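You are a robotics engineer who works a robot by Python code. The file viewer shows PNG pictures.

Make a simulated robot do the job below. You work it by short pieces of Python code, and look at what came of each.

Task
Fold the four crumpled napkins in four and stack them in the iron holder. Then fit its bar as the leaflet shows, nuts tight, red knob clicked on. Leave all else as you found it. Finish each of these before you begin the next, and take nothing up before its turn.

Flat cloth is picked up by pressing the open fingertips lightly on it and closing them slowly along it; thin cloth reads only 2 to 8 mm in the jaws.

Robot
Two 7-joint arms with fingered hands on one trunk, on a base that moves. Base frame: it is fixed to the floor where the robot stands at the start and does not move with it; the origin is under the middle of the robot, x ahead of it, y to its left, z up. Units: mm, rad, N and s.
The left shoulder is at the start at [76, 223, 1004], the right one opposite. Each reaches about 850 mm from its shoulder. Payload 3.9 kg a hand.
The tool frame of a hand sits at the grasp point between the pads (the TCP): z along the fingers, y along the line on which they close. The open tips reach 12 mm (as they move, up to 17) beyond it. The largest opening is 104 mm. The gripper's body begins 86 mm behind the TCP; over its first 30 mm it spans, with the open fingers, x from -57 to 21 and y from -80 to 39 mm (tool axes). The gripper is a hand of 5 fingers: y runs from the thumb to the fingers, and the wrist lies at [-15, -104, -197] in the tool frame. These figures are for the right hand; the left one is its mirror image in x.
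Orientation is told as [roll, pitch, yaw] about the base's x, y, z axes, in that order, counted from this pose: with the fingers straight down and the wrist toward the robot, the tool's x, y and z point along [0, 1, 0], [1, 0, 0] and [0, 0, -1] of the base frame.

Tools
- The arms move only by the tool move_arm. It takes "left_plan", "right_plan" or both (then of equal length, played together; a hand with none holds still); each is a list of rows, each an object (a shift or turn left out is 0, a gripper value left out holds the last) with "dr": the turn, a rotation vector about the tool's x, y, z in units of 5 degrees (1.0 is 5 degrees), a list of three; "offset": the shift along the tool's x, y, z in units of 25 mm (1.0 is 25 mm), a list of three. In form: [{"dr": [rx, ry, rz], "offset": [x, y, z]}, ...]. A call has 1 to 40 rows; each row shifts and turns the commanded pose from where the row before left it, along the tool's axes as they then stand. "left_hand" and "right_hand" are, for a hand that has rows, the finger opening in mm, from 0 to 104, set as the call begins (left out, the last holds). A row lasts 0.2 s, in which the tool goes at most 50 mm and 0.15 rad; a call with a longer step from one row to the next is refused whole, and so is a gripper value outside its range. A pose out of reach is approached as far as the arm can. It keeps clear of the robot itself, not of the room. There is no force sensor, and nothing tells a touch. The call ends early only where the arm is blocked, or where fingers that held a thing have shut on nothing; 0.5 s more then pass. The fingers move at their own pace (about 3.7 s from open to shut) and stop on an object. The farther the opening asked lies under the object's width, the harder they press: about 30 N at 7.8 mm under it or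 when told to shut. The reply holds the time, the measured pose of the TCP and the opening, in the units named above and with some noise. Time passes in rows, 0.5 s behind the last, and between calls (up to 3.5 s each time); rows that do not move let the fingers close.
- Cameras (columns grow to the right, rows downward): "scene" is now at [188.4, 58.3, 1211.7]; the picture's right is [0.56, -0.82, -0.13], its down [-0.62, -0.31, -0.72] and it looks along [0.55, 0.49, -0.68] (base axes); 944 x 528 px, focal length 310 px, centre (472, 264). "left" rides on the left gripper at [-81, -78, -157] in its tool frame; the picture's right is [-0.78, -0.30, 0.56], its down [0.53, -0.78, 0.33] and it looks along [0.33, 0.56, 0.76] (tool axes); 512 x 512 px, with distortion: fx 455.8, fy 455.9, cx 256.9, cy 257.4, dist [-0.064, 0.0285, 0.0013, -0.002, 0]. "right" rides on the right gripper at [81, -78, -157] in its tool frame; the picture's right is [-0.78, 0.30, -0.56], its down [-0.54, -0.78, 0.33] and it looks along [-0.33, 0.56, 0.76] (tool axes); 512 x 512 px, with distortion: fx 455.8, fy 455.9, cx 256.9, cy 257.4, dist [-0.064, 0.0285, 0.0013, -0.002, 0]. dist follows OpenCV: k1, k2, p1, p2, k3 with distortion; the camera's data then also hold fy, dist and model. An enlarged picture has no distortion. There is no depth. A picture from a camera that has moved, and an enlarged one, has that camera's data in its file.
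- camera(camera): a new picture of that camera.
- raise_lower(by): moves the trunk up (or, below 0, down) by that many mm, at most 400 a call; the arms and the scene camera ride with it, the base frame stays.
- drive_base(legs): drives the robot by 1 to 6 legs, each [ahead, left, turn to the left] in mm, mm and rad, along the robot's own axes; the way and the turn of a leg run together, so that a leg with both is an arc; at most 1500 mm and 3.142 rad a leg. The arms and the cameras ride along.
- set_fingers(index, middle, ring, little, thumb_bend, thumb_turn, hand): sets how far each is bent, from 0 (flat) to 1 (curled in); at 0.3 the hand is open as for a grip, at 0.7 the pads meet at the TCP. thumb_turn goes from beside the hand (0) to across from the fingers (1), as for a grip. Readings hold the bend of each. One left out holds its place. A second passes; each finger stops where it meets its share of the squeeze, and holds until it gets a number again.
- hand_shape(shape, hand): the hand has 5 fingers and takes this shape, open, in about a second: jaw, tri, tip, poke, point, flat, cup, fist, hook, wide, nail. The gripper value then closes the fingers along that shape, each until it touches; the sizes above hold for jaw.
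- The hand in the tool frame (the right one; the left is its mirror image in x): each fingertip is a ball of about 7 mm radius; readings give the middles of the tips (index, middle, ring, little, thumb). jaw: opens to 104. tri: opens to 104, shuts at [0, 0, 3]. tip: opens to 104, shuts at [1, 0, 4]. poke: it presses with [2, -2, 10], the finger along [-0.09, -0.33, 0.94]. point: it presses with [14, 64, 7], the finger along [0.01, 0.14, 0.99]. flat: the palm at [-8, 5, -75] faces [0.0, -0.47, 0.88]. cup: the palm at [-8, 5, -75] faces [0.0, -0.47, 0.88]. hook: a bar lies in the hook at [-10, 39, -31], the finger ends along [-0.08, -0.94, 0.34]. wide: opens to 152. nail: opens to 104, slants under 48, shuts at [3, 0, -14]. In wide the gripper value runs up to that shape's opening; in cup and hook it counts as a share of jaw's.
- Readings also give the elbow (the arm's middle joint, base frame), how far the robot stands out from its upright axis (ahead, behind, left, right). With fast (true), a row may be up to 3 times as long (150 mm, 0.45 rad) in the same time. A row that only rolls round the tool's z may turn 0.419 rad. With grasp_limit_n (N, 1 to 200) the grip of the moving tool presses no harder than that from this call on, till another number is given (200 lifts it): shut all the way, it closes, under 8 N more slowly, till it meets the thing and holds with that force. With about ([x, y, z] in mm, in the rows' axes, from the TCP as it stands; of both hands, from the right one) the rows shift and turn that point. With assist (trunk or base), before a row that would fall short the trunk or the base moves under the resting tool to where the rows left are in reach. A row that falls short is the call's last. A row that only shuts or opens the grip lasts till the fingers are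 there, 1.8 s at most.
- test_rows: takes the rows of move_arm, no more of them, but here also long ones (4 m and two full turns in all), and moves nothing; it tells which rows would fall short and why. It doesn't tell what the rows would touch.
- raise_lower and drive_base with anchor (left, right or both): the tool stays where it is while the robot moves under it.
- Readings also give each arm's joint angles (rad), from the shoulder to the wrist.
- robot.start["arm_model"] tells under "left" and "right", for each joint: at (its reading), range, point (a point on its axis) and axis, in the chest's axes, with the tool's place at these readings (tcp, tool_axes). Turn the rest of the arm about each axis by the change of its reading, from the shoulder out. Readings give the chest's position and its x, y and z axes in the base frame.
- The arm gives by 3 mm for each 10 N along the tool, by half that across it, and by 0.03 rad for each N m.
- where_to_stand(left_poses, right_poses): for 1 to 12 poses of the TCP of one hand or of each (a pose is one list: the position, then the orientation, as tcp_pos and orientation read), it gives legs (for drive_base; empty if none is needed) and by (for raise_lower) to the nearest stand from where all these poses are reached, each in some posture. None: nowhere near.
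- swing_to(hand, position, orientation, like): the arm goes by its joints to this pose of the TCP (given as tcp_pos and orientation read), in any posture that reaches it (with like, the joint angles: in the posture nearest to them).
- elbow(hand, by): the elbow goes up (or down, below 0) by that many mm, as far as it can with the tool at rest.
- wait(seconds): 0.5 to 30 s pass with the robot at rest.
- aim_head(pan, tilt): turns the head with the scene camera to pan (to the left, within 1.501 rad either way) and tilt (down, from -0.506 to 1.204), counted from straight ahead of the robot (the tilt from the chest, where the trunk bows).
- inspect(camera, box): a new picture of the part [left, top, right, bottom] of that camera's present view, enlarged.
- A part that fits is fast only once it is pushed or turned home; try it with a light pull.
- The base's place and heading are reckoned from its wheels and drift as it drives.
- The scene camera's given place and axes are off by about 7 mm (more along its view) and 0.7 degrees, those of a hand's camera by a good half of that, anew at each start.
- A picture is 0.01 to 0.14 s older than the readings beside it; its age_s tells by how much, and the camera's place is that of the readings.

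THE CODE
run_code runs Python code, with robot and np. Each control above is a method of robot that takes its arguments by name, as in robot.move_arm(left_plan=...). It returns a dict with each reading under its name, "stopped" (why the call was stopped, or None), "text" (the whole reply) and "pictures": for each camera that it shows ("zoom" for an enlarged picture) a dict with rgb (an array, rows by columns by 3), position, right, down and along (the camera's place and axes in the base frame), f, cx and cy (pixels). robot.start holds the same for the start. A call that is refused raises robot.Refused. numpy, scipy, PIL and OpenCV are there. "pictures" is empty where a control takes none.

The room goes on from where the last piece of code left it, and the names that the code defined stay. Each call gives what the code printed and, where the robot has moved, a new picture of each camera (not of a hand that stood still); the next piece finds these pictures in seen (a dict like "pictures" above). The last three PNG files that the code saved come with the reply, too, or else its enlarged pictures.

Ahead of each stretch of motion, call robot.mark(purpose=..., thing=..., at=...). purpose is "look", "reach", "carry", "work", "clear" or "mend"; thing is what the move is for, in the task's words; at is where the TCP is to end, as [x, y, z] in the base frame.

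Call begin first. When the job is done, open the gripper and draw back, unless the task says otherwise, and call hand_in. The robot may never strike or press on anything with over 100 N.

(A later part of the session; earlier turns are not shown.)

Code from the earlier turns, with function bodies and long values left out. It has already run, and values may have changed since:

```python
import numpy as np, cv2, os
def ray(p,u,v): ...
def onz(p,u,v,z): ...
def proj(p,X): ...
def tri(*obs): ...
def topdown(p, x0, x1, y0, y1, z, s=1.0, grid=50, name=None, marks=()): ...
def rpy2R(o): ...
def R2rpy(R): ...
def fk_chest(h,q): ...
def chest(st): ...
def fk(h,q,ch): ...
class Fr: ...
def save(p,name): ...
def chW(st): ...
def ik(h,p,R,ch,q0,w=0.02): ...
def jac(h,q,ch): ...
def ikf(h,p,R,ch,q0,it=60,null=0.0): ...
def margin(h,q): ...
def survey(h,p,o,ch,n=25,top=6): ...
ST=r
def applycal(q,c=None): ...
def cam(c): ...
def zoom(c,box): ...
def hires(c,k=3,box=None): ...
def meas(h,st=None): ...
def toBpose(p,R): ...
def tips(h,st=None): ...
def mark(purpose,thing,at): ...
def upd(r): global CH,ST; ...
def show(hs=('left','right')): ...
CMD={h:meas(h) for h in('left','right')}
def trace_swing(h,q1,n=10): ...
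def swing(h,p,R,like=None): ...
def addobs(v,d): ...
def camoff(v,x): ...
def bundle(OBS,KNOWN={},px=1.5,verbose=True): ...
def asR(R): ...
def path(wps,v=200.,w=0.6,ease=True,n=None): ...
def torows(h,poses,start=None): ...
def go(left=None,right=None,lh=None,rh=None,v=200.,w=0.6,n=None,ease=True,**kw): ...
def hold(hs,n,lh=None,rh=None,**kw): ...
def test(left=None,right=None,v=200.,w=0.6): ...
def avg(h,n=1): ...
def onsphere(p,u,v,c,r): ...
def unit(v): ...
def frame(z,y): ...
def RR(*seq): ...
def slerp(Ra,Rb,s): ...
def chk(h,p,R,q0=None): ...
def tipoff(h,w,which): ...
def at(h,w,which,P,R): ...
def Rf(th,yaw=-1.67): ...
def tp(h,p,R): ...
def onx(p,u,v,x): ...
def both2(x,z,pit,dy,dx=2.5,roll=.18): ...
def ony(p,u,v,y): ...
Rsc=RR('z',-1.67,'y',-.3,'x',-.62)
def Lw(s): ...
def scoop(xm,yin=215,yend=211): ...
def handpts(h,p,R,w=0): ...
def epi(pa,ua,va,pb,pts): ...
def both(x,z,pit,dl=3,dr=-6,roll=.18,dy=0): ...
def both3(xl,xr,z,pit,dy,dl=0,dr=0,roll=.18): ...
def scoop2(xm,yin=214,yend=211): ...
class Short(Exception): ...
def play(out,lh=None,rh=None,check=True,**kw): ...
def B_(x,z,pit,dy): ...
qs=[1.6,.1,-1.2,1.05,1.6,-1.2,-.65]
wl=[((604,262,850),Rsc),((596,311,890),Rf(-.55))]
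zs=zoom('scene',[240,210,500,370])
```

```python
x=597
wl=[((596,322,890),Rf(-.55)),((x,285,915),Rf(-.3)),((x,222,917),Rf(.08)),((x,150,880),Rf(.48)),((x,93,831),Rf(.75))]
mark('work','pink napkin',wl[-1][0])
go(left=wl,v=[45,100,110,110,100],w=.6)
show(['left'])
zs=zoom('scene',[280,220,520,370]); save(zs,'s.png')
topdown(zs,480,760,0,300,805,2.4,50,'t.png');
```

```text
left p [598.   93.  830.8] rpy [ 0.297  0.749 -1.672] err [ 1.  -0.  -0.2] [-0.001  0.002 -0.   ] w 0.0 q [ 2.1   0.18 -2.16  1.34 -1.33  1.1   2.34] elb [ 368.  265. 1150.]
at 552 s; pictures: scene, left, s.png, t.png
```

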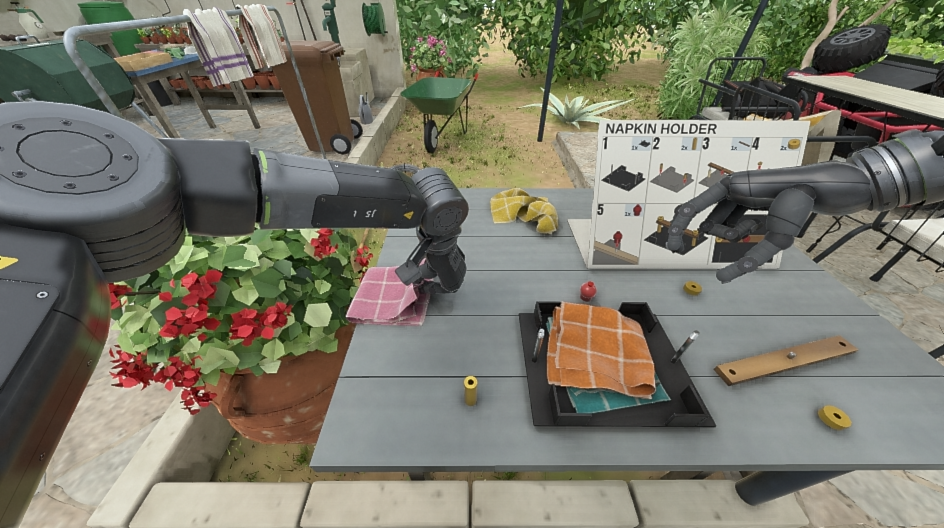

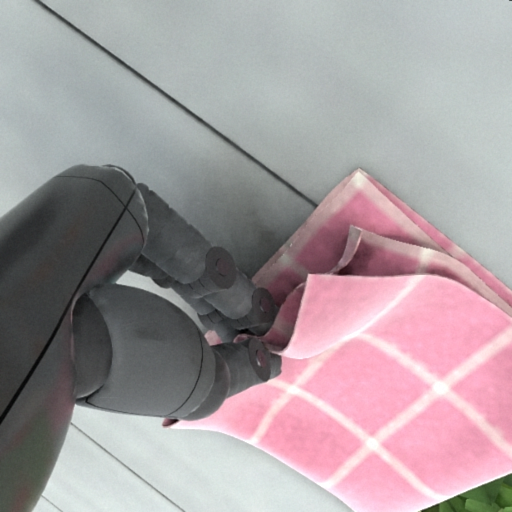

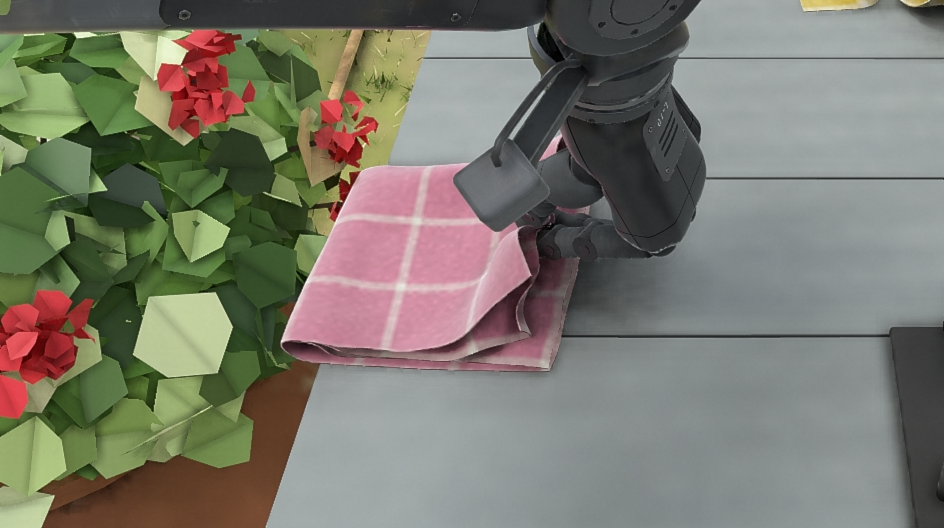

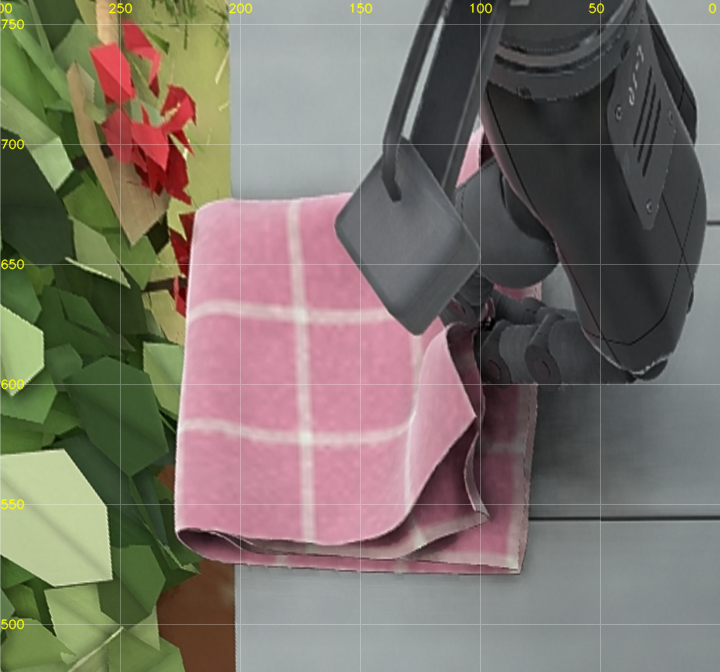

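```python
Lp2=(np.array([600,390,1020.]),RR('z',-.3,'y',-.3,'x',-.6))
mark('clear','pink napkin',Lp2[0])
hold(['left'],1,lh=26)
go(left=[((x-2,72,838),Rf(.66)),((x-4,66,880),Rf(.5)),((585,170,1000),Rf(.0,-1.4))],v=[70,120,220],w=.65)
show(['left'])
qn=chk('left',*Lp2,[1.45,1.2,-.9,1.6,1.7,-.9,.2]); trace_swing('left',qn)
zs=zoom('scene',[310,235,490,355]); save(zs,'s.png')
topdown(zs,480,720,20,280,808,2.5,50,'t.png');
```

```text
left p [586.  169.8 999.7] rpy [ 0.295  0.    -1.398] err [ 1.  -0.2 -0.3] [-0.001  0.005  0.002] w 27.4 q [ 2.18  0.79 -1.76  1.5  -1.04  1.06  2.3 ] elb [ 284.  443. 1143.]
left [ 600.  390. 1020.] [ 1.24  1.23 -0.61  1.46  1.85 -0.95  0.03] e 0.0 0.000 m 1.01 elb [ 175.  525. 1000.] wr [ 451.  518. 1127.]
  0.0 [ 584.  168. 1001.] wr [ 524.  262. 1194.] elb [ 284.  440. 1144.]
  0.1 [ 590.  119. 1045.] wr [ 526.  281. 1185.] elb [ 283.  450. 1121.]
  0.2 [ 608.  107. 1106.] wr [ 526.  303. 1176.] elb [ 278.  460. 1100.]
  0.3 [ 636.  133. 1162.] wr [ 524.  327. 1167.] elb [ 272.  470. 1080.]
  0.4 [ 669.  190. 1196.] wr [ 521.  353. 1157.] elb [ 263.  479. 1062.]
  0.5 [ 697.  261. 1197.] wr [ 515.  381. 1149.] elb [ 251.  488. 1045.]
  0.6 [ 713.  327. 1170.] wr [ 507.  409. 1141.] elb [ 238.  497. 1031.]
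  0.7 [ 711.  376. 1123.] wr [ 496.  437. 1134.] elb [ 224.  505. 1019.]
  0.8 [ 689.  400. 1074.] wr [ 483.  465. 1130.] elb [ 208.  512. 1010.]
  0.9 [ 651.  402. 1037.] wr [ 468.  492. 1127.] elb [ 192.  519. 1004.]
  1.0 [ 600.  390. 1020.] wr [ 451.  518. 1127.] elb [ 175.  525. 1000.]
at 556 s; pictures: scene, left, s.png, t.png
```

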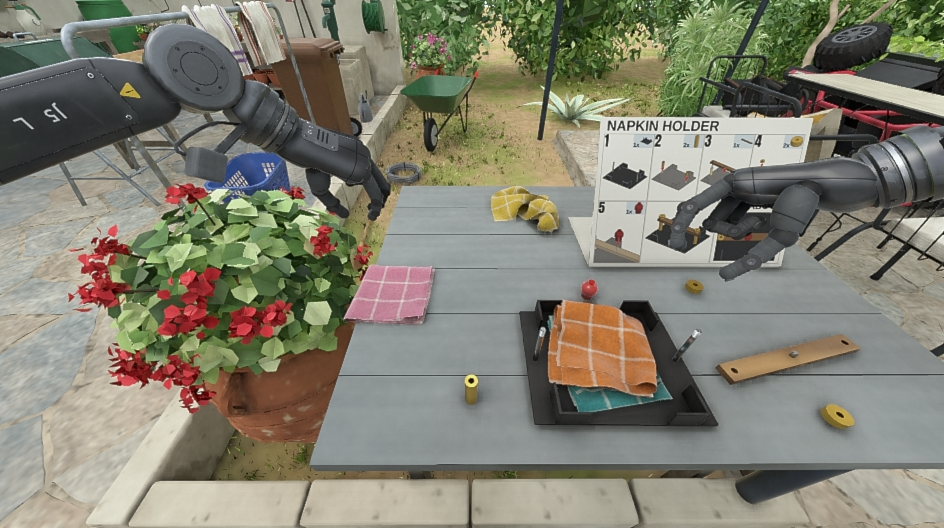

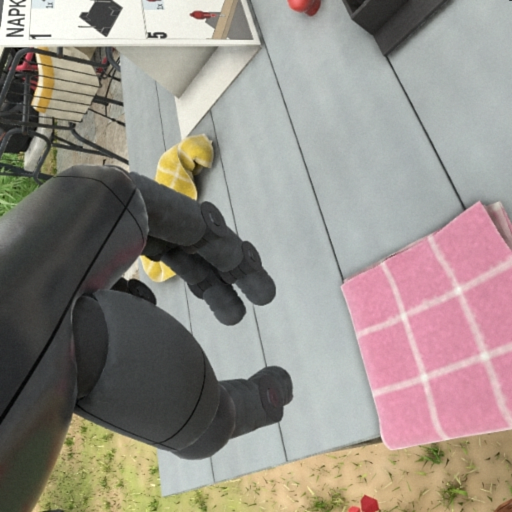

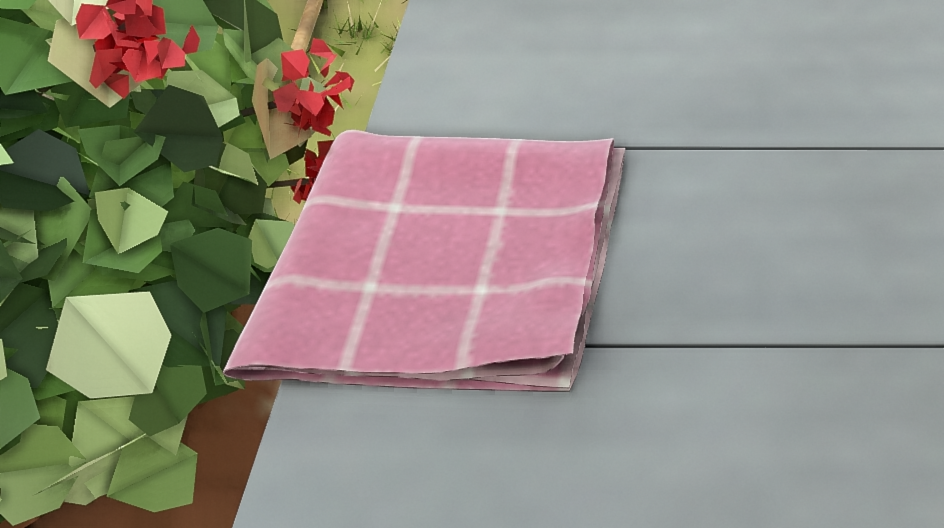

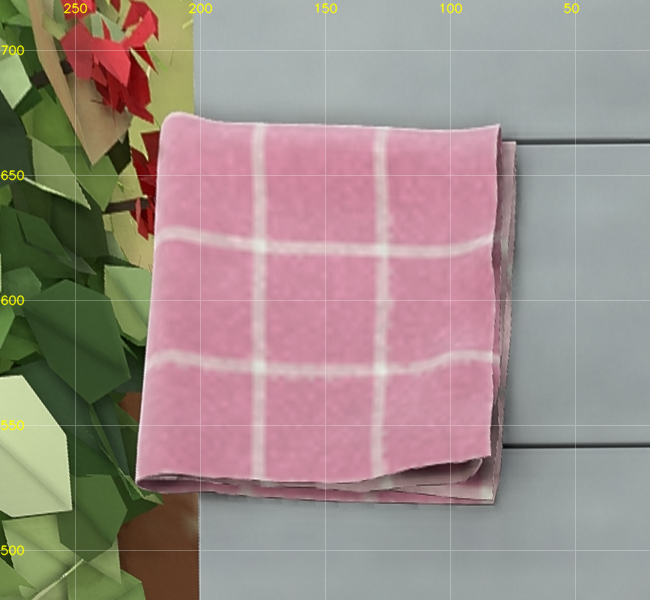

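```python
import inspect as _i
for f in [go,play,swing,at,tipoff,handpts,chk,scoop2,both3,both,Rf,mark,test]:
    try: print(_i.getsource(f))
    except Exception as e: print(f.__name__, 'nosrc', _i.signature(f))
show('lr') if False else None
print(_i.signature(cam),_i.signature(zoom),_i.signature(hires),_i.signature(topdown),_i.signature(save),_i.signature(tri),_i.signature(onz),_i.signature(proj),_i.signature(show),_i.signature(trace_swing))
```

```text
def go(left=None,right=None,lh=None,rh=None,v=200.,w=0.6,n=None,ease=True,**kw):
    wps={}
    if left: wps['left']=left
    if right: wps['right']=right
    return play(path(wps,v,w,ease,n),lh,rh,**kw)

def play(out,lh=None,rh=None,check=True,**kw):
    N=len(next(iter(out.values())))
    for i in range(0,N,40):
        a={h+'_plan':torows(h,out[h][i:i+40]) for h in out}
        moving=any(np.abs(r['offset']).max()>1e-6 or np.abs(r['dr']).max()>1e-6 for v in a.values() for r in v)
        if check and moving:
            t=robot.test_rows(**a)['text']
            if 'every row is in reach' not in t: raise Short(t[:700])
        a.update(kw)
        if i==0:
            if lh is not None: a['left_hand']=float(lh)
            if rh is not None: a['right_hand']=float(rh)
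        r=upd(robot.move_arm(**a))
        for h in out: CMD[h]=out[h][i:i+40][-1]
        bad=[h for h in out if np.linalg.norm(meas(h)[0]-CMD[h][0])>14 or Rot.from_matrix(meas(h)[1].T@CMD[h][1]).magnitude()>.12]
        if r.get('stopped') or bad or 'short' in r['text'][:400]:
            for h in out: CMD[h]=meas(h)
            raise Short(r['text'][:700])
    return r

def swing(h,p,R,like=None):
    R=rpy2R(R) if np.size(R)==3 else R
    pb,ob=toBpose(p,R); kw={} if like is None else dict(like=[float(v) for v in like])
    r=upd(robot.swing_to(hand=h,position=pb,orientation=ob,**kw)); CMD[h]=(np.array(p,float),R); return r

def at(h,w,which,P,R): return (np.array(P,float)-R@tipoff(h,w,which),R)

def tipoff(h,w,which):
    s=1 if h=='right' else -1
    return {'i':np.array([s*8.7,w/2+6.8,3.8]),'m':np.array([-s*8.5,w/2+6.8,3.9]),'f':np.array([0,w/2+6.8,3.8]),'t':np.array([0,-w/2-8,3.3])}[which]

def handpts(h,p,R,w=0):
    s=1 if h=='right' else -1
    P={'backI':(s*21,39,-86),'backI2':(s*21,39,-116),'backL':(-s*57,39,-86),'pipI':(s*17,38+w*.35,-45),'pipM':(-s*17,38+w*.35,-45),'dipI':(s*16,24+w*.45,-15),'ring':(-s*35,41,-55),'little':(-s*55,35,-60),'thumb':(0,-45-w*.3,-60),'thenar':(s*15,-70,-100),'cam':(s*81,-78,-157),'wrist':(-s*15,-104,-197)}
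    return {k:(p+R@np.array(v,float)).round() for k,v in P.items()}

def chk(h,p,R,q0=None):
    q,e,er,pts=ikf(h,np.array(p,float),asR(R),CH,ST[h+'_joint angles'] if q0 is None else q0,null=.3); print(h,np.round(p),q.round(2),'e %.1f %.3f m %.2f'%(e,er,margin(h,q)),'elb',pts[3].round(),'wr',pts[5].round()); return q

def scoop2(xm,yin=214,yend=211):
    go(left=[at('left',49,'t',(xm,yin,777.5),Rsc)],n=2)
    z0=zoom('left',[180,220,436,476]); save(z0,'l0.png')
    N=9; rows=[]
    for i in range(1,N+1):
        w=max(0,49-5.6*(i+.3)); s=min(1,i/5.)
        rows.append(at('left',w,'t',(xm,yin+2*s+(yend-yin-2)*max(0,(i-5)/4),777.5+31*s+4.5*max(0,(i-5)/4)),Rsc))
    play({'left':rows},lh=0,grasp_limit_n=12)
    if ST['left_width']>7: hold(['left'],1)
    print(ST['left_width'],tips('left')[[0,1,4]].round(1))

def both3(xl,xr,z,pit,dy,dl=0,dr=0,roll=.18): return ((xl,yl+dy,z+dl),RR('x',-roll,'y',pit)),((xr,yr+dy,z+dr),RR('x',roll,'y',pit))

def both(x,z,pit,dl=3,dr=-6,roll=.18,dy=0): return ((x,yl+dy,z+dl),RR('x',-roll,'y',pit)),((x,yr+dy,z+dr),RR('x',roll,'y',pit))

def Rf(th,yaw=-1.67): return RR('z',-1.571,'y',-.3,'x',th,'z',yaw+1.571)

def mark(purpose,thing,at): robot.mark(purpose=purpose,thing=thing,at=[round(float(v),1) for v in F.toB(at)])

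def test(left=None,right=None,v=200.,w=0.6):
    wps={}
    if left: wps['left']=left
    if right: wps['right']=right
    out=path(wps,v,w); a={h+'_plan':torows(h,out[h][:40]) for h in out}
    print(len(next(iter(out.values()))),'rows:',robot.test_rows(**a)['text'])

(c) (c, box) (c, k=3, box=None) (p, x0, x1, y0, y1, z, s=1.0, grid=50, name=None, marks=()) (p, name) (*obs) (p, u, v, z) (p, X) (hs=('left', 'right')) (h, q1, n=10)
at 556 s; pictures: none, as the robot has not moved
```

```python
show()
mark('clear','pink napkin',Lp2[0])
r=swing('left',*Lp2,like=qn)
print(r['text'][:300]); show()
p=hires('scene'); save(p,'s.png')
topdown(p,300,1000,-400,300,803,1.2,50,'td.png')
```

```text
left p [586.  169.8 999.7] rpy [ 0.295  0.    -1.398] err [ 1.  -0.2 -0.3] [-0.001  0.005  0.002] w 27.4 q [ 2.18  0.79 -1.76  1.5  -1.04  1.06  2.3 ] elb [ 284.  443. 1143.]
right p [ 452.5 -271.5 1029.3] rpy [ 0.607 -0.005  0.506] err [ 1.7  0.5 -0.1] [ 0.009 -0.001  0.006] w 43.9 q [ 2.4   1.31 -1.9   1.74  2.35 -1.18  0.09] elb [ 146. -534. 1100.]
time_s: 561.6
left_tcp_pos: [577.2, 1199.6, 1020.5]
left_orientation: [-0.536, -0.414, 0.092]
left_width: 27.4
left_shape: tri
left_bend: [0.6, 0.6, 0.95, 0.96, 0.59, 1.0]
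left_fingertips: [[-8.5, 20.7, 3.7], [8.8, 20.2, 3.7], [24.8, -6.8, -56.3], [35.5, -7.8, -62.1], [0.4, -20.3, 2.5]]
left_joint a
left p [ 600.4  389.8 1020.5] rpy [-0.536 -0.414 -0.09 ] err [ 0.4 -0.2  0.5] [-0.001 -0.003  0.002] w 27.4 q [ 1.31  1.26 -0.72  1.47  1.89 -0.91  0.03] elb [ 170.  531. 1010.]
right p [ 452.3 -270.2 1029.8] rpy [ 0.606 -0.004  0.506] err [1.5 1.8 0.4] [ 0.007 -0.001  0.006] w 43.9 q [ 2.4   1.31 -1.91  1.74  2.35 -1.18  0.09] elb [ 146. -534. 1102.]
at 562 s; pictures: scene, left, td.png
```

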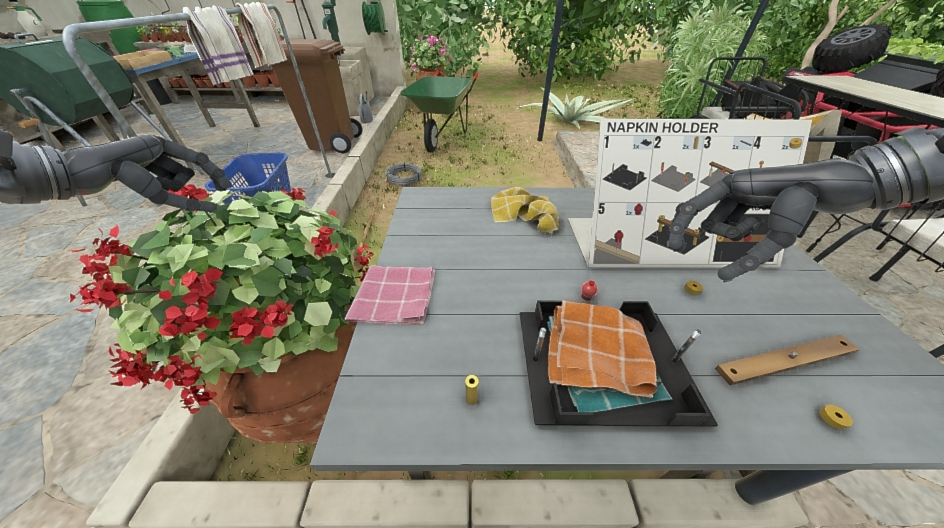

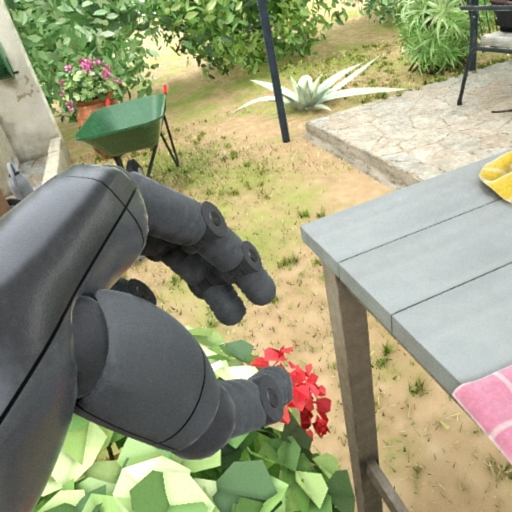

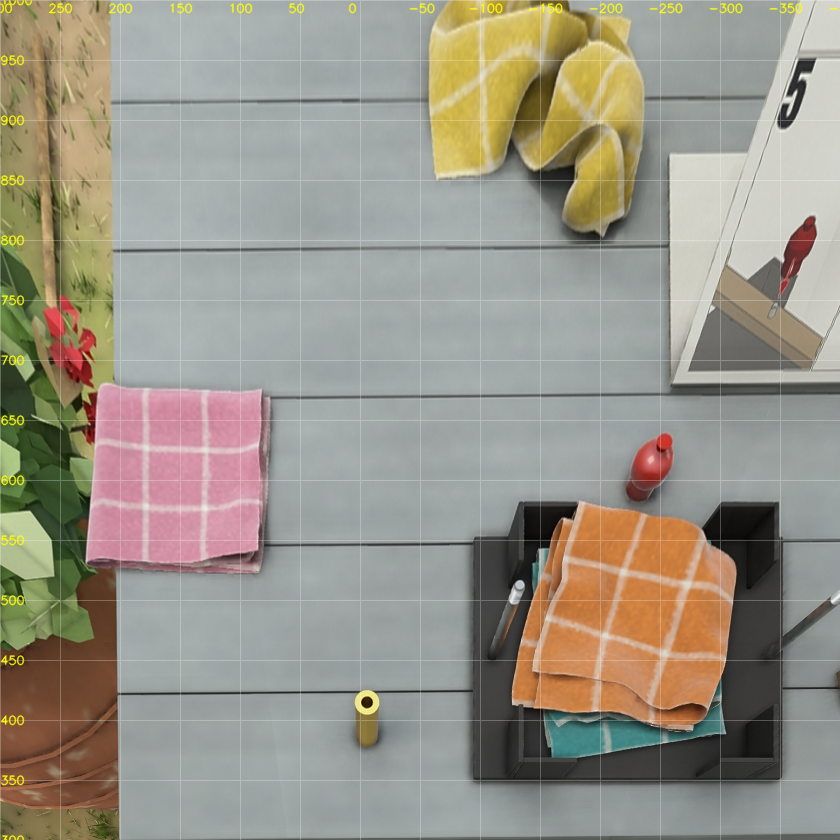

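```python
Rg=RR('z',1.48,'y',-.38,'x',-.22)
print(Rg.round(2))
for w in (44,30,10,0):
    p,_=at('right',w,'t',(597,197,820),Rg)
    print(w,p.round(1),{k:(p+Rg@tipoff('right',w,k)).round(1) for k in 'imt'})
print(handpts('right',p,Rg))
z=zoom('scene',[330,250,450,340]); save(z,'z.png')
```

```text
[[-0.92  0.08  0.37]
 [ 0.01  0.98 -0.2 ]
 [-0.38 -0.18 -0.91]]
44 [598.3 227.  817.5] {'i': array([594.1, 254.5, 805.4]), 'm': array([610. , 254.4, 811.8]), 't': array([597., 197., 820.])}
30 [597.7 220.2 818.7] {'i': array([592.9, 240.8, 808. ]), 'm': array([608.9, 240.7, 814.4]), 't': array([597., 197., 820.])}
10 [596.9 210.4 820.6] {'i': array([591.2, 221.3, 811.7]), 'm': array([607.2, 221.1, 818.1]), 't': array([597., 197., 820.])}
0 [596.4 205.5 821.5] {'i': array([590.4, 211.5, 813.5]), 'm': array([606.3, 211.3, 820. ]), 't': array([597., 197., 820.])}
{'backI': array([548., 261., 884.]), 'backI2': array([537., 267., 911.]), 'backL': array([621., 261., 914.]), 'pipI': array([567., 252., 849.]), 'pipM': array([599., 252., 862.]), 'dipI': array([578., 232., 825.]), 'ring': array([612., 257., 877.]), 'little': array([628., 252., 890.]), 'thumb': array([570., 174., 884.]), 'thenar': array([540., 157., 919.]), 'cam': array([457., 162., 947.]), 'wrist': array([ 528.,  143., 1025.])}
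at 562 s; pictures: z.png
```

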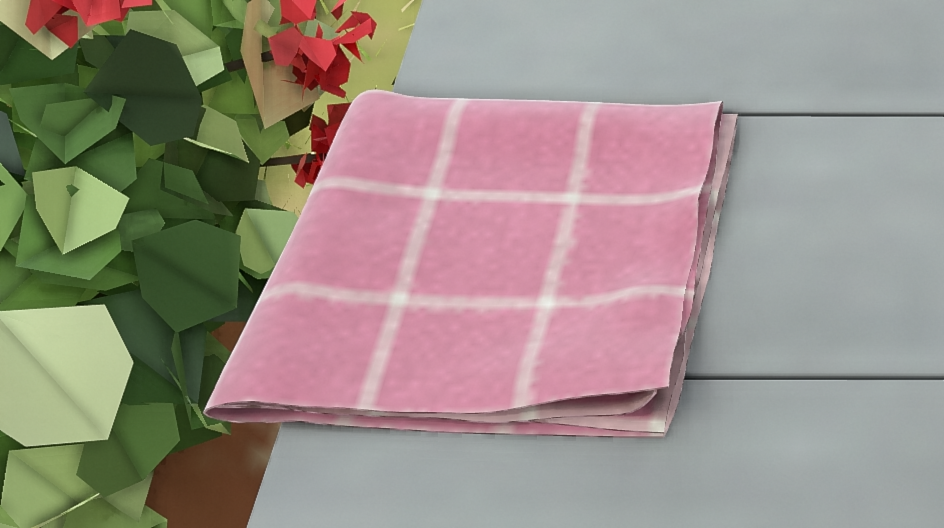

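```python
print(Rsc.round(2), R2rpy(Rsc) if 'R2rpy' in globals() else '')
q=ST['left_joint angles']
ps=at('left',49,'t',(597,257,815),Rsc)
print('scoop')
for p,R in [ps,at('left',30,'t',(597,214,788),Rsc),((597,200,815),Rf(-.15)),((597,170,960),Rf(-.2))]:
    q=chk('left',p,R,q)
q0=q
print('lay away')
for p,R in [((520,0,1030),RR('y',-.1,'z',-.9)),((420,-170,1030),RR('y',.1,'z',-.4)),((386,-226,1020),RR('x',-.3,'y',.2,'z',0)),((386,-226,980),RR('x',-.3,'y',.2,'z',0)),((440,-226,955),RR('x',-.3,'y',.3,'z',0)),((482,-226,920),RR('x',-.3,'y',.4,'z',0)),((513,-226,866),RR('x',-.3,'y',.4,'z',0))]:
    q=chk('left',p,R,q)
print('lay toward'); q=q0
for p,R in [((570,0,1030),RR('y',-.2,'z',-.9)),((540,-170,1030),RR('x',-.2,'y',-.2,'z',-.4)),((530,-226,1020),RR('x',-.3,'y',-.2,'z',0)),((530,-226,980),RR('x',-.3,'y',-.2,'z',0)),((470,-226,955),RR('x',-.3,'y',-.2,'z',0)),((425,-226,920),RR('x',-.3,'y',-.3,'z',0)),((392,-226,866),RR('x',-.3,'y',-.4,'z',0))]:
    q=chk('left',p,R,q)
```

```text
[[ 0.95 -0.09  0.3 ]
 [ 0.09 -0.83 -0.56]
 [ 0.3   0.55 -0.78]] [ 0.365 -0.588 -1.685]
scoop
left [593. 232. 836.] [ 0.97  0.65 -0.35  1.15  1.97 -1.47 -1.59] e 0.0 0.000 m 0.54 elb [262. 416. 874.] wr [559. 429. 935.]
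left [594. 197. 803.] [ 0.91  0.56 -0.31  1.17  1.88 -1.43 -1.6 ] e 0.0 0.000 m 0.58 elb [261. 392. 849.] wr [560. 394. 903.]
left [597 200 815] [ 1.16  0.7  -0.72  1.32  1.71 -1.36 -1.37] e 0.0 0.000 m 0.64 elb [286. 422. 915.] wr [566. 336. 990.]
left [597 170 960] [ 1.49  0.69 -0.83  1.32  1.86 -1.44 -1.15] e 0.0 0.000 m 0.57 elb [317. 419. 992.] wr [ 567.  314. 1128.]
lay away
left [ 520    0 1030] [ 1.87  0.5  -1.19  1.7   1.5  -1.28  0.35] e 0.0 0.000 m 0.72 elb [ 353.  363. 1090.] wr [ 455.  106. 1216.]
left [ 420 -170 1030] [ 2.25 -0.07 -1.48  1.5   1.56 -1.46  1.22] e 0.0 0.000 m 0.33 elb [ 344.  178. 1203.] wr [ 348. -123. 1237.]
left [ 386 -226 1020] [ 2.25 -0.16 -1.48  1.5   1.57 -1.42  1.85] e 0.0 0.000 m 0.24 elb [ 340.  148. 1200.] wr [ 320. -153. 1221.]
left [ 386 -226  980] [ 2.17 -0.16 -1.51  1.56  1.49 -1.4   1.91] e 0.0 0.000 m 0.24 elb [ 351.  148. 1177.] wr [ 320. -153. 1181.]
left [ 440 -226  955] [ 2.04 -0.17 -1.52  1.36  1.5  -1.38  1.7 ] e 0.0 0.000 m 0.23 elb [ 366.  147. 1138.] wr [ 395. -153. 1162.]
left [ 482 -226  920] [ 1.91 -0.2  -1.51  1.13  1.5  -1.37  1.51] e 0.0 0.000 m 0.20 elb [ 372.  136. 1099.] wr [ 457. -153. 1130.]
left [ 513 -226  866] [ 1.78 -0.23 -1.5   1.01  1.39 -1.33  1.42] e 0.0 0.000 m 0.17 elb [ 374.  127. 1056.] wr [ 488. -153. 1076.]
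lay toward
left [ 570    0 1030] [ 1.79  0.47 -1.12  1.58  1.44 -1.21  0.22] e 0.0 0.000 m 0.80 elb [ 359.  355. 1067.] wr [ 494.  120. 1203.]
left [ 540 -170 1030] [ 1.96  0.06 -1.36  1.47  1.12 -1.23  1.14] e 0.0 0.000 m 0.47 elb [ 380.  223. 1120.] wr [ 432.  -66. 1196.]
left [ 530 -226 1020] [ 2.06 -0.17 -1.48  1.34  1.02 -1.37  1.66] e 0.0 0.000 m 0.23 elb [ 364.  146. 1145.] wr [ 391. -153. 1180.]
left [ 530 -226  980] [ 1.97 -0.16 -1.51  1.39  0.93 -1.37  1.71] e 0.0 0.000 m 0.24 elb [ 372.  148. 1117.] wr [ 391. -153. 1140.]
left [ 470 -226  955] [ 1.98 -0.17 -1.55  1.6   0.91 -1.47  1.9 ] e 0.0 0.000 m 0.23 elb [ 371.  147. 1119.] wr [ 331. -153. 1115.]
left [ 425 -226  920] [ 1.91 -0.22 -1.61  1.77  0.73 -1.61  2.07] e 0.0 0.000 m 0.18 elb [ 371.  131. 1095.] wr [ 271. -153. 1065.]
left [ 392 -226  866] [ 1.63 -0.28 -1.67  1.85  0.39 -1.81  2.05] e 0.0 0.000 m 0.13 elb [ 367.  113. 1007.] wr [ 224. -153.  995.]
at 562 s; pictures: none, as the robot has not moved
```

```python
def Rl(t,tilt=0.,yaw=-1.63): return RR('z',-1.571,'y',tilt,'x',-t,'z',yaw+1.571)
def testseq(h,seq):
    print(robot.test_rows(**{h+'_plan':torows(h,[(np.array(p,float),R) for p,R in seq])})['text'])
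for tilt in (0,.15,.3):
    print('== tilt',tilt)
    ro=-tilt
    seq=[at('left',49,'t',(597,257,815),Rl(.65,tilt)),at('left',49,'t',(597,214,786),Rl(.65,tilt)),at('left',3,'t',(597,201,816),Rl(.12,tilt)),((597,160,930),Rl(.15,tilt)),((570,90,1020),Rl(.05,tilt,-1.3)),
     ((500,-40,1040),RR('x',ro,'y',0,'z',-.7)),((420,-170,1040),RR('x',ro,'y',.1,'z',-.25)),((386,-226,1030),RR('x',ro,'y',.25)),((386,-226,980),RR('x',ro,'y',.25)),((440,-226,955),RR('x',ro,'y',.3)),((482,-226,920),RR('x',ro,'y',.4)),((513,-226,866),RR('x',ro,'y',.5)),((528,-226,930),RR('x',ro,'y',.5))]
    q=ST['left_joint angles']
    for p,R in seq: q=chk('left',p,R,q)
    testseq('left',seq)
```

```text
== tilt 0
left [596. 233. 837.] [ 1.28  0.53 -0.56  0.62  2.03 -1.78 -1.57] e 0.0 0.000 m 0.23 elb [325. 378. 930.] wr [622. 434. 931.]
left [596. 190. 808.] [ 1.19  0.47 -0.51  0.71  1.98 -1.7  -1.56] e 0.0 0.000 m 0.31 elb [321. 362. 903.] wr [622. 391. 902.]
left [596. 192. 820.] [ 1.39  0.59 -0.95  1.03  1.84 -1.54 -1.27] e 0.0 0.000 m 0.47 elb [328. 390. 958.] wr [ 619.  318. 1004.]
left [597 160 930] [ 1.61  0.56 -1.02  1.03  1.95 -1.59 -1.11] e 0.0 0.000 m 0.42 elb [ 346.  381. 1016.] wr [ 620.  292. 1109.]
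left [ 570   90 1020] [ 1.81  0.55 -1.12  1.33  1.83 -1.44 -0.47] e 0.0 0.000 m 0.57 elb [ 348.  377. 1072.] wr [ 554.  204. 1212.]
left [ 500  -40 1040] [ 2.06  0.36 -1.35  1.66  1.5  -1.35  0.67] e 0.0 0.000 m 0.66 elb [ 357.  318. 1145.] wr [ 430.   39. 1237.]
left [ 420 -170 1040] [ 2.31 -0.11 -1.5   1.46  1.59 -1.51  1.35] e 0.0 0.000 m 0.30 elb [ 334.  167. 1218.] wr [ 342. -135. 1247.]
left [ 386 -226 1030] [ 2.35 -0.35 -1.53  1.15  1.76 -1.62  1.52] e 0.0 0.000 m 0.05 elb [ 307.   89. 1215.] wr [ 334. -211. 1247.]
left [ 386 -226  980] [ 2.25 -0.34 -1.57  1.25  1.68 -1.57  1.6 ] e 0.0 0.000 m 0.06 elb [ 324.   92. 1191.] wr [ 334. -211. 1197.]
left [ 440 -226  955] [ 2.12 -0.37 -1.58  1.06  1.61 -1.56  1.42] e 0.0 0.000 m 0.03 elb [ 338.   85. 1154.] wr [ 398. -211. 1174.]
left [ 482 -226  920] [ 1.98 -0.4  -1.56  0.77  1.55 -1.57  1.21] e 20.3 0.035 m 0.00 elb [ 346.   75. 1113.] wr [ 477. -196. 1146.]
left [ 513 -226  866] [ 1.82 -0.4  -1.5   0.44  1.45 -1.56  0.99] e 89.5 0.144 m 0.00 elb [ 353.   75. 1069.] wr [ 568. -137. 1093.]
left [ 528 -226  930] [ 2.11 -0.4  -1.22  0.03  1.3  -1.58  0.45] e 217.2 0.196 m 0.00 elb [ 333.   76. 1154.] wr [ 598.  -34. 1250.]
left hand would fall short: row 8, 9, 10, 11, 12, 13 (row 8: the arm would meet the robot's body; short by 18.0 mm and 0.087 rad; no clear posture reaches the last pose from here; it does with the base 71.0 mm ahead and -71.0 to the left; it does with the tool turned by [0.087, -0.524, 0.0] rad about the base axes; with assist the robot looks for a place from which the rows are in reach)
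left fingertips at the last pose, as now bent (base frame): [[635.0, 575.0, 917.0], [631.0, 592.0, 917.0], [633.0, 609.0, 983.0], [633.0, 620.0, 988.0], [598.0, 577.0, 937.0]]
== tilt 0.15
left [596. 233. 837.] [ 1.54  0.34 -0.47  0.03  1.72 -2.01 -1.78] e 7.6 0.008 m 0.00 elb [369. 323. 999.] wr [645. 429. 933.]
left [596. 190. 808.] [ 1.45  0.29 -0.47  0.13  1.76 -1.92 -1.75] e 0.3 0.001 m 0.09 elb [368. 308. 969.] wr [652. 387. 899.]
left [597. 192. 820.] [ 1.47  0.48 -1.    0.78  1.87 -1.67 -1.3 ] e 0.0 0.000 m 0.33 elb [350. 359. 973.] wr [649. 316. 999.]
left [597 160 930] [ 1.67  0.46 -1.07  0.8   2.01 -1.72 -1.13] e 0.0 0.000 m 0.28 elb [ 362.  351. 1030.] wr [ 649.  289. 1105.]
left [ 570   90 1020] [ 1.81  0.49 -1.11  1.17  1.92 -1.52 -0.48] e 0.0 0.000 m 0.48 elb [ 356.  361. 1072.] wr [ 582.  212. 1207.]
left [ 500  -40 1040] [ 1.99  0.4  -1.29  1.63  1.57 -1.31  0.66] e 0.0 0.000 m 0.70 elb [ 359.  330. 1125.] wr [ 449.   61. 1233.]
left [ 420 -170 1040] [ 2.24 -0.02 -1.46  1.54  1.55 -1.44  1.44] e 0.0 0.000 m 0.38 elb [ 347.  194. 1202.] wr [ 349. -106. 1242.]
left [ 386 -226 1030] [ 2.3  -0.25 -1.49  1.3   1.71 -1.53  1.66] e 0.0 0.000 m 0.15 elb [ 324.  120. 1211.] wr [ 332. -182. 1243.]
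left [ 386 -226  980] [ 2.21 -0.25 -1.54  1.39  1.62 -1.48  1.74] e 0.0 0.000 m 0.15 elb [ 339.  121. 1186.] wr [ 332. -182. 1193.]
left [ 440 -226  955] [ 2.09 -0.26 -1.55  1.21  1.57 -1.47  1.57] e 0.0 0.000 m 0.14 elb [ 353.  117. 1149.] wr [ 397. -182. 1170.]
left [ 482 -226  920] [ 1.96 -0.31 -1.54  0.97  1.55 -1.47  1.37] e 0.0 0.000 m 0.09 elb [ 359.  102. 1109.] wr [ 461. -182. 1138.]
left [ 513 -226  866] [ 1.8  -0.4  -1.49  0.67  1.49 -1.47  1.16] e 2.8 0.005 m 0.00 elb [ 353.   75. 1063.] wr [ 516. -180. 1085.]
left [ 528 -226  930] [ 1.93 -0.4  -1.44  0.43  1.55 -1.55  1.01] e 58.9 0.094 m 0.00 elb [ 348.   75. 1102.] wr [ 562. -133. 1156.]
left hand would fall short: row 1, 13 (row 1: the arm is stretched; short by 6.0 mm and 0.035 rad; no clear posture reaches the last pose from here; it does with the base 100.0 mm ahead and 0.0 to the left; it does with the tool turned by [-0.122, -0.209, 0.105] rad about the base axes; with assist the robot looks for a place from which the rows are in reach)
left fingertips at the last pose, as now bent (base frame): [[635.0, 574.0, 918.0], [631.0, 592.0, 916.0], [630.0, 617.0, 979.0], [629.0, 629.0, 983.0], [598.0, 577.0, 937.0]]
== tilt 0.3
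left [597. 233. 837.] [ 1.36  0.45 -0.57  0.49  1.97 -1.96 -1.44] e 29.9 0.072 m 0.04 elb [343. 356. 947.] wr [640. 418. 939.]
left [597. 190. 808.] [ 1.3   0.37 -0.5   0.49  1.89 -1.94 -1.46] e 32.2 0.031 m 0.06 elb [346. 333. 929.] wr [645. 379. 908.]
left [597. 192. 820.] [ 1.56  0.3  -0.99  0.38  1.8  -1.85 -1.4 ] e 0.0 0.000 m 0.16 elb [374. 303. 996.] wr [677. 313. 990.]
left [597 160 930] [ 1.72  0.3  -1.06  0.46  1.97 -1.9  -1.2 ] e 0.0 0.000 m 0.11 elb [ 379.  301. 1047.] wr [ 677.  286. 1096.]
left [ 570   90 1020] [ 1.8   0.43 -1.08  1.01  1.99 -1.62 -0.49] e 0.0 0.000 m 0.39 elb [ 364.  343. 1071.] wr [ 610.  219. 1198.]
left [ 500  -40 1040] [ 1.91  0.43 -1.23  1.61  1.64 -1.28  0.64] e 0.0 0.000 m 0.73 elb [ 361.  340. 1103.] wr [ 467.   83. 1224.]
left [ 420 -170 1040] [ 2.17  0.06 -1.41  1.63  1.5  -1.37  1.52] e 0.0 0.000 m 0.46 elb [ 358.  220. 1182.] wr [ 355.  -78. 1234.]
left [ 386 -226 1030] [ 2.25 -0.17 -1.46  1.44  1.63 -1.44  1.8 ] e 0.0 0.000 m 0.24 elb [ 339.  148. 1202.] wr [ 330. -153. 1234.]
left [ 386 -226  980] [ 2.16 -0.16 -1.51  1.53  1.53 -1.39  1.88] e 0.0 0.000 m 0.24 elb [ 353.  149. 1174.] wr [ 330. -153. 1184.]
left [ 440 -226  955] [ 2.04 -0.17 -1.52  1.36  1.5  -1.38  1.7 ] e 0.0 0.000 m 0.23 elb [ 366.  147. 1138.] wr [ 395. -153. 1162.]
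left [ 482 -226  920] [ 1.91 -0.2  -1.51  1.13  1.5  -1.37  1.51] e 0.0 0.000 m 0.20 elb [ 372.  136. 1099.] wr [ 457. -153. 1130.]
left [ 513 -226  866] [ 1.77 -0.27 -1.48  0.89  1.48 -1.36  1.33] e 0.0 0.000 m 0.13 elb [ 370.  115. 1055.] wr [ 510. -153. 1078.]
left [ 528 -226  930] [ 1.9  -0.33 -1.44  0.71  1.58 -1.44  1.22] e 0.0 0.000 m 0.07 elb [ 359.   96. 1093.] wr [ 525. -153. 1142.]
left hand would fall short: row 1, 2, 3 (row 1: joint 4, 6 at its end (1 is at the shoulder); short by 40.0 mm and 0.244 rad; another posture of the arm reaches the last pose; with assist the robot looks for a place from which the rows are in reach)
left fingertips at the last pose, as now bent (base frame): [[636.0, 574.0, 919.0], [630.0, 591.0, 915.0], [626.0, 624.0, 974.0], [624.0, 636.0, 977.0], [598.0, 576.0, 938.0]]
at 562 s; pictures: scene
```

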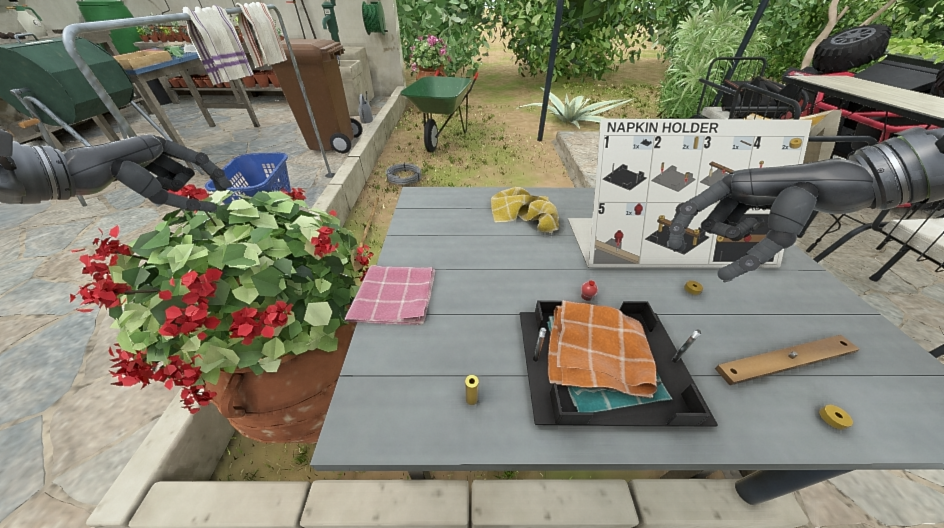

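```python
for tilt in (.05,.1):
    print('== tilt',tilt)
    seq=[at('left',49,'t',(597,250,812),Rl(.62,tilt)),at('left',49,'t',(597,214,786),Rl(.65,tilt)),at('left',3,'t',(597,201,816),Rl(.12,tilt)),((597,160,930),Rl(.15,tilt)),((570,90,1020),Rl(.05,tilt,-1.3)),
     ((500,-40,1040),RR('x',-.1,'y',0,'z',-.7)),((420,-170,1040),RR('x',-.15,'y',.1,'z',-.25)),((386,-226,1030),RR('x',-.17,'y',.25)),((386,-226,980),RR('x',-.17,'y',.25)),((440,-226,955),RR('x',-.2,'y',.3)),((482,-226,920),RR('x',-.25,'y',.4)),((513,-226,866),RR('x',-.3,'y',.5)),((528,-222,880),RR('x',-.3,'y',.5)),((530,-205,930),RR('x',-.35,'y',.4))]
    q=ST['left_joint angles']
    for p,R in seq: q=chk('left',p,R,q)
    testseq('left',seq)
print(handpts('left',np.array([513,-226,866.]),RR('x',-.3,'y',.5),22))
print(handpts('left',*at('left',49,'t',(597,214,786),Rl(.65,.08)),49))
```

```text
== tilt 0.05
left [596. 225. 834.] [ 1.32  0.5  -0.61  0.56  2.02 -1.81 -1.57] e 0.0 0.000 m 0.20 elb [334. 368. 939.] wr [632. 423. 933.]
left [596. 190. 808.] [ 1.24  0.44 -0.54  0.6   1.98 -1.75 -1.58] e 0.0 0.000 m 0.26 elb [332. 352. 915.] wr [632. 390. 901.]
left [597. 192. 820.] [ 1.42  0.56 -0.98  0.95  1.86 -1.58 -1.28] e 0.0 0.000 m 0.43 elb [335. 382. 964.] wr [ 629.  318. 1003.]
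left [597 160 930] [ 1.63  0.53 -1.04  0.96  1.98 -1.63 -1.12] e 0.0 0.000 m 0.37 elb [ 351.  372. 1021.] wr [ 630.  291. 1108.]
left [ 570   90 1020] [ 1.81  0.53 -1.11  1.28  1.87 -1.46 -0.47] e 0.0 0.000 m 0.54 elb [ 351.  372. 1072.] wr [ 563.  207. 1211.]
left [ 500  -40 1040] [ 2.01  0.38 -1.31  1.64  1.55 -1.32  0.66] e 0.0 0.000 m 0.68 elb [ 359.  326. 1132.] wr [ 442.   54. 1235.]
left [ 420 -170 1040] [ 2.24 -0.02 -1.46  1.54  1.55 -1.44  1.44] e 0.0 0.000 m 0.38 elb [ 347.  194. 1202.] wr [ 349. -106. 1242.]
left [ 386 -226 1030] [ 2.3  -0.24 -1.49  1.32  1.7  -1.51  1.68] e 0.0 0.000 m 0.16 elb [ 326.  124. 1210.] wr [ 332. -178. 1242.]
left [ 386 -226  980] [ 2.21 -0.24 -1.53  1.41  1.61 -1.46  1.76] e 0.0 0.000 m 0.16 elb [ 341.  125. 1185.] wr [ 332. -178. 1192.]
left [ 440 -226  955] [ 2.07 -0.23 -1.54  1.26  1.55 -1.44  1.61] e 0.0 0.000 m 0.17 elb [ 358.  128. 1146.] wr [ 396. -172. 1168.]
left [ 482 -226  920] [ 1.93 -0.24 -1.52  1.08  1.52 -1.4   1.47] e 0.0 0.000 m 0.16 elb [ 368.  125. 1103.] wr [ 459. -163. 1133.]
left [ 513 -226  866] [ 1.77 -0.27 -1.48  0.89  1.48 -1.36  1.33] e 0.0 0.000 m 0.13 elb [ 370.  115. 1055.] wr [ 510. -153. 1078.]
left [ 528 -222  880] [ 1.8  -0.29 -1.46  0.8   1.5  -1.38  1.26] e 0.0 0.000 m 0.11 elb [ 367.  108. 1062.] wr [ 525. -149. 1092.]
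left [ 530 -205  930] [ 1.88 -0.17 -1.46  1.02  1.49 -1.36  1.38] e 0.0 0.000 m 0.24 elb [ 377.  148. 1091.] wr [ 504. -123. 1137.]
every row is in reach
left fingertips at the last pose, as now bent (base frame): [[635.0, 596.0, 922.0], [630.0, 612.0, 916.0], [619.0, 646.0, 973.0], [616.0, 658.0, 975.0], [596.0, 597.0, 936.0]]
== tilt 0.1
left [596. 225. 834.] [ 1.39  0.44 -0.62  0.4   1.97 -1.88 -1.62] e 0.0 0.000 m 0.13 elb [348. 351. 955.] wr [642. 421. 931.]
left [596. 190. 808.] [ 1.31  0.39 -0.56  0.46  1.94 -1.82 -1.61] e 0.0 0.000 m 0.19 elb [345. 338. 931.] wr [642. 389. 900.]
left [597. 192. 820.] [ 1.45  0.52 -1.    0.87  1.87 -1.62 -1.29] e 0.0 0.000 m 0.39 elb [342. 371. 969.] wr [ 639.  317. 1001.]
left [597 160 930] [ 1.65  0.49 -1.06  0.89  1.99 -1.68 -1.12] e 0.0 0.000 m 0.33 elb [ 356.  362. 1026.] wr [ 639.  290. 1107.]
left [ 570   90 1020] [ 1.81  0.51 -1.11  1.23  1.9  -1.49 -0.48] e 0.0 0.000 m 0.51 elb [ 353.  367. 1072.] wr [ 573.  209. 1209.]
left [ 500  -40 1040] [ 2.01  0.38 -1.31  1.64  1.55 -1.32  0.66] e 0.0 0.000 m 0.69 elb [ 359.  326. 1132.] wr [ 442.   54. 1235.]
left [ 420 -170 1040] [ 2.24 -0.02 -1.46  1.54  1.55 -1.44  1.44] e 0.0 0.000 m 0.38 elb [ 347.  194. 1202.] wr [ 349. -106. 1242.]
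left [ 386 -226 1030] [ 2.3  -0.24 -1.49  1.32  1.7  -1.51  1.68] e 0.0 0.000 m 0.16 elb [ 326.  124. 1210.] wr [ 332. -178. 1242.]
left [ 386 -226  980] [ 2.21 -0.24 -1.53  1.41  1.61 -1.46  1.76] e 0.0 0.000 m 0.16 elb [ 341.  125. 1185.] wr [ 332. -178. 1192.]
left [ 440 -226  955] [ 2.07 -0.23 -1.54  1.26  1.55 -1.44  1.61] e 0.0 0.000 m 0.17 elb [ 358.  128. 1146.] wr [ 396. -172. 1168.]
left [ 482 -226  920] [ 1.93 -0.24 -1.52  1.08  1.52 -1.4   1.47] e 0.0 0.000 m 0.16 elb [ 368.  125. 1103.] wr [ 459. -163. 1133.]
left [ 513 -226  866] [ 1.77 -0.27 -1.48  0.89  1.48 -1.36  1.33] e 0.0 0.000 m 0.13 elb [ 370.  115. 1055.] wr [ 510. -153. 1078.]
left [ 528 -222  880] [ 1.8  -0.29 -1.46  0.8   1.5  -1.38  1.26] e 0.0 0.000 m 0.11 elb [ 367.  108. 1062.] wr [ 525. -149. 1092.]
left [ 530 -205  930] [ 1.88 -0.17 -1.46  1.02  1.49 -1.36  1.38] e 0.0 0.000 m 0.24 elb [ 377.  148. 1091.] wr [ 504. -123. 1137.]
every row is in reach
left fingertips at the last pose, as now bent (base frame): [[635.0, 596.0, 922.0], [630.0, 612.0, 916.0], [619.0, 646.0, 973.0], [616.0, 658.0, 975.0], [596.0, 597.0, 936.0]]
{'backI': array([ 590., -221.,  925.]), 'backI2': array([ 603., -212.,  950.]), 'backL': array([ 579., -146.,  905.]), 'pipI': array([ 576., -229.,  886.]), 'pipM': array([ 571., -196.,  877.]), 'dipI': array([ 552., -237.,  866.]), 'ring': array([ 569., -176.,  883.]), 'little': array([ 563., -156.,  885.]), 'thumb': array([ 495., -208.,  941.]), 'thenar': array([ 499., -211.,  987.]), 'cam': array([ 528., -257., 1056.]), 'wrist': array([ 510., -153., 1077.])}
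{'backI': array([583., 213., 901.]), 'backI2': array([587., 231., 925.]), 'backL': array([660., 204., 897.]), 'pipI': array([582., 175., 878.]), 'pipM': array([615., 171., 876.]), 'dipI': array([580., 164., 849.]), 'ring': array([635., 187., 875.]), 'little': array([656., 192., 874.]), 'thumb': array([606., 273., 820.]), 'thenar': array([596., 307., 846.]), 'cam': array([537., 355., 891.]), 'wrist': array([638., 389., 901.])}
at 562 s; pictures: scene
```

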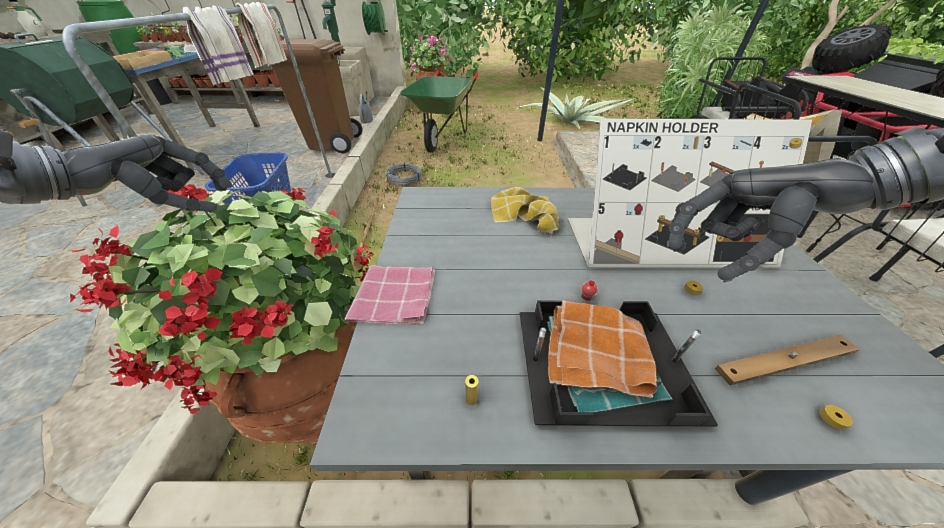

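```python
TL=.06; xm=597
mark('reach','pink napkin',(xm,192,818))
go(left=[((598,300,905),Rl(.6,-.1,-1.1)),at('left',49,'t',(xm,252,812),Rl(.63,TL)),at('left',49,'t',(xm,238,787),Rl(.65,TL))],lh=49,v=[220,200,90],w=.7)
show(['left']); print(tips('left')[[0,1,4]].round(1))
save(zoom('scene',[320,230,460,340]),'z.png')
```

```text
left p [596.3 214.2 808.6] rpy [-0.061 -0.651 -1.629] err [ 0.5  0.1 -0.7] [-0.001  0.001  0.   ] w 48.6 q [ 1.31  0.48 -0.71  0.51  2.12 -1.78 -1.64] elb [336. 364. 933.]
[[585.7 187.5 824.4]
 [602.5 186.7 824.5]
 [597.4 238.9 786.5]]
at 566 s; pictures: scene, left, z.png
```

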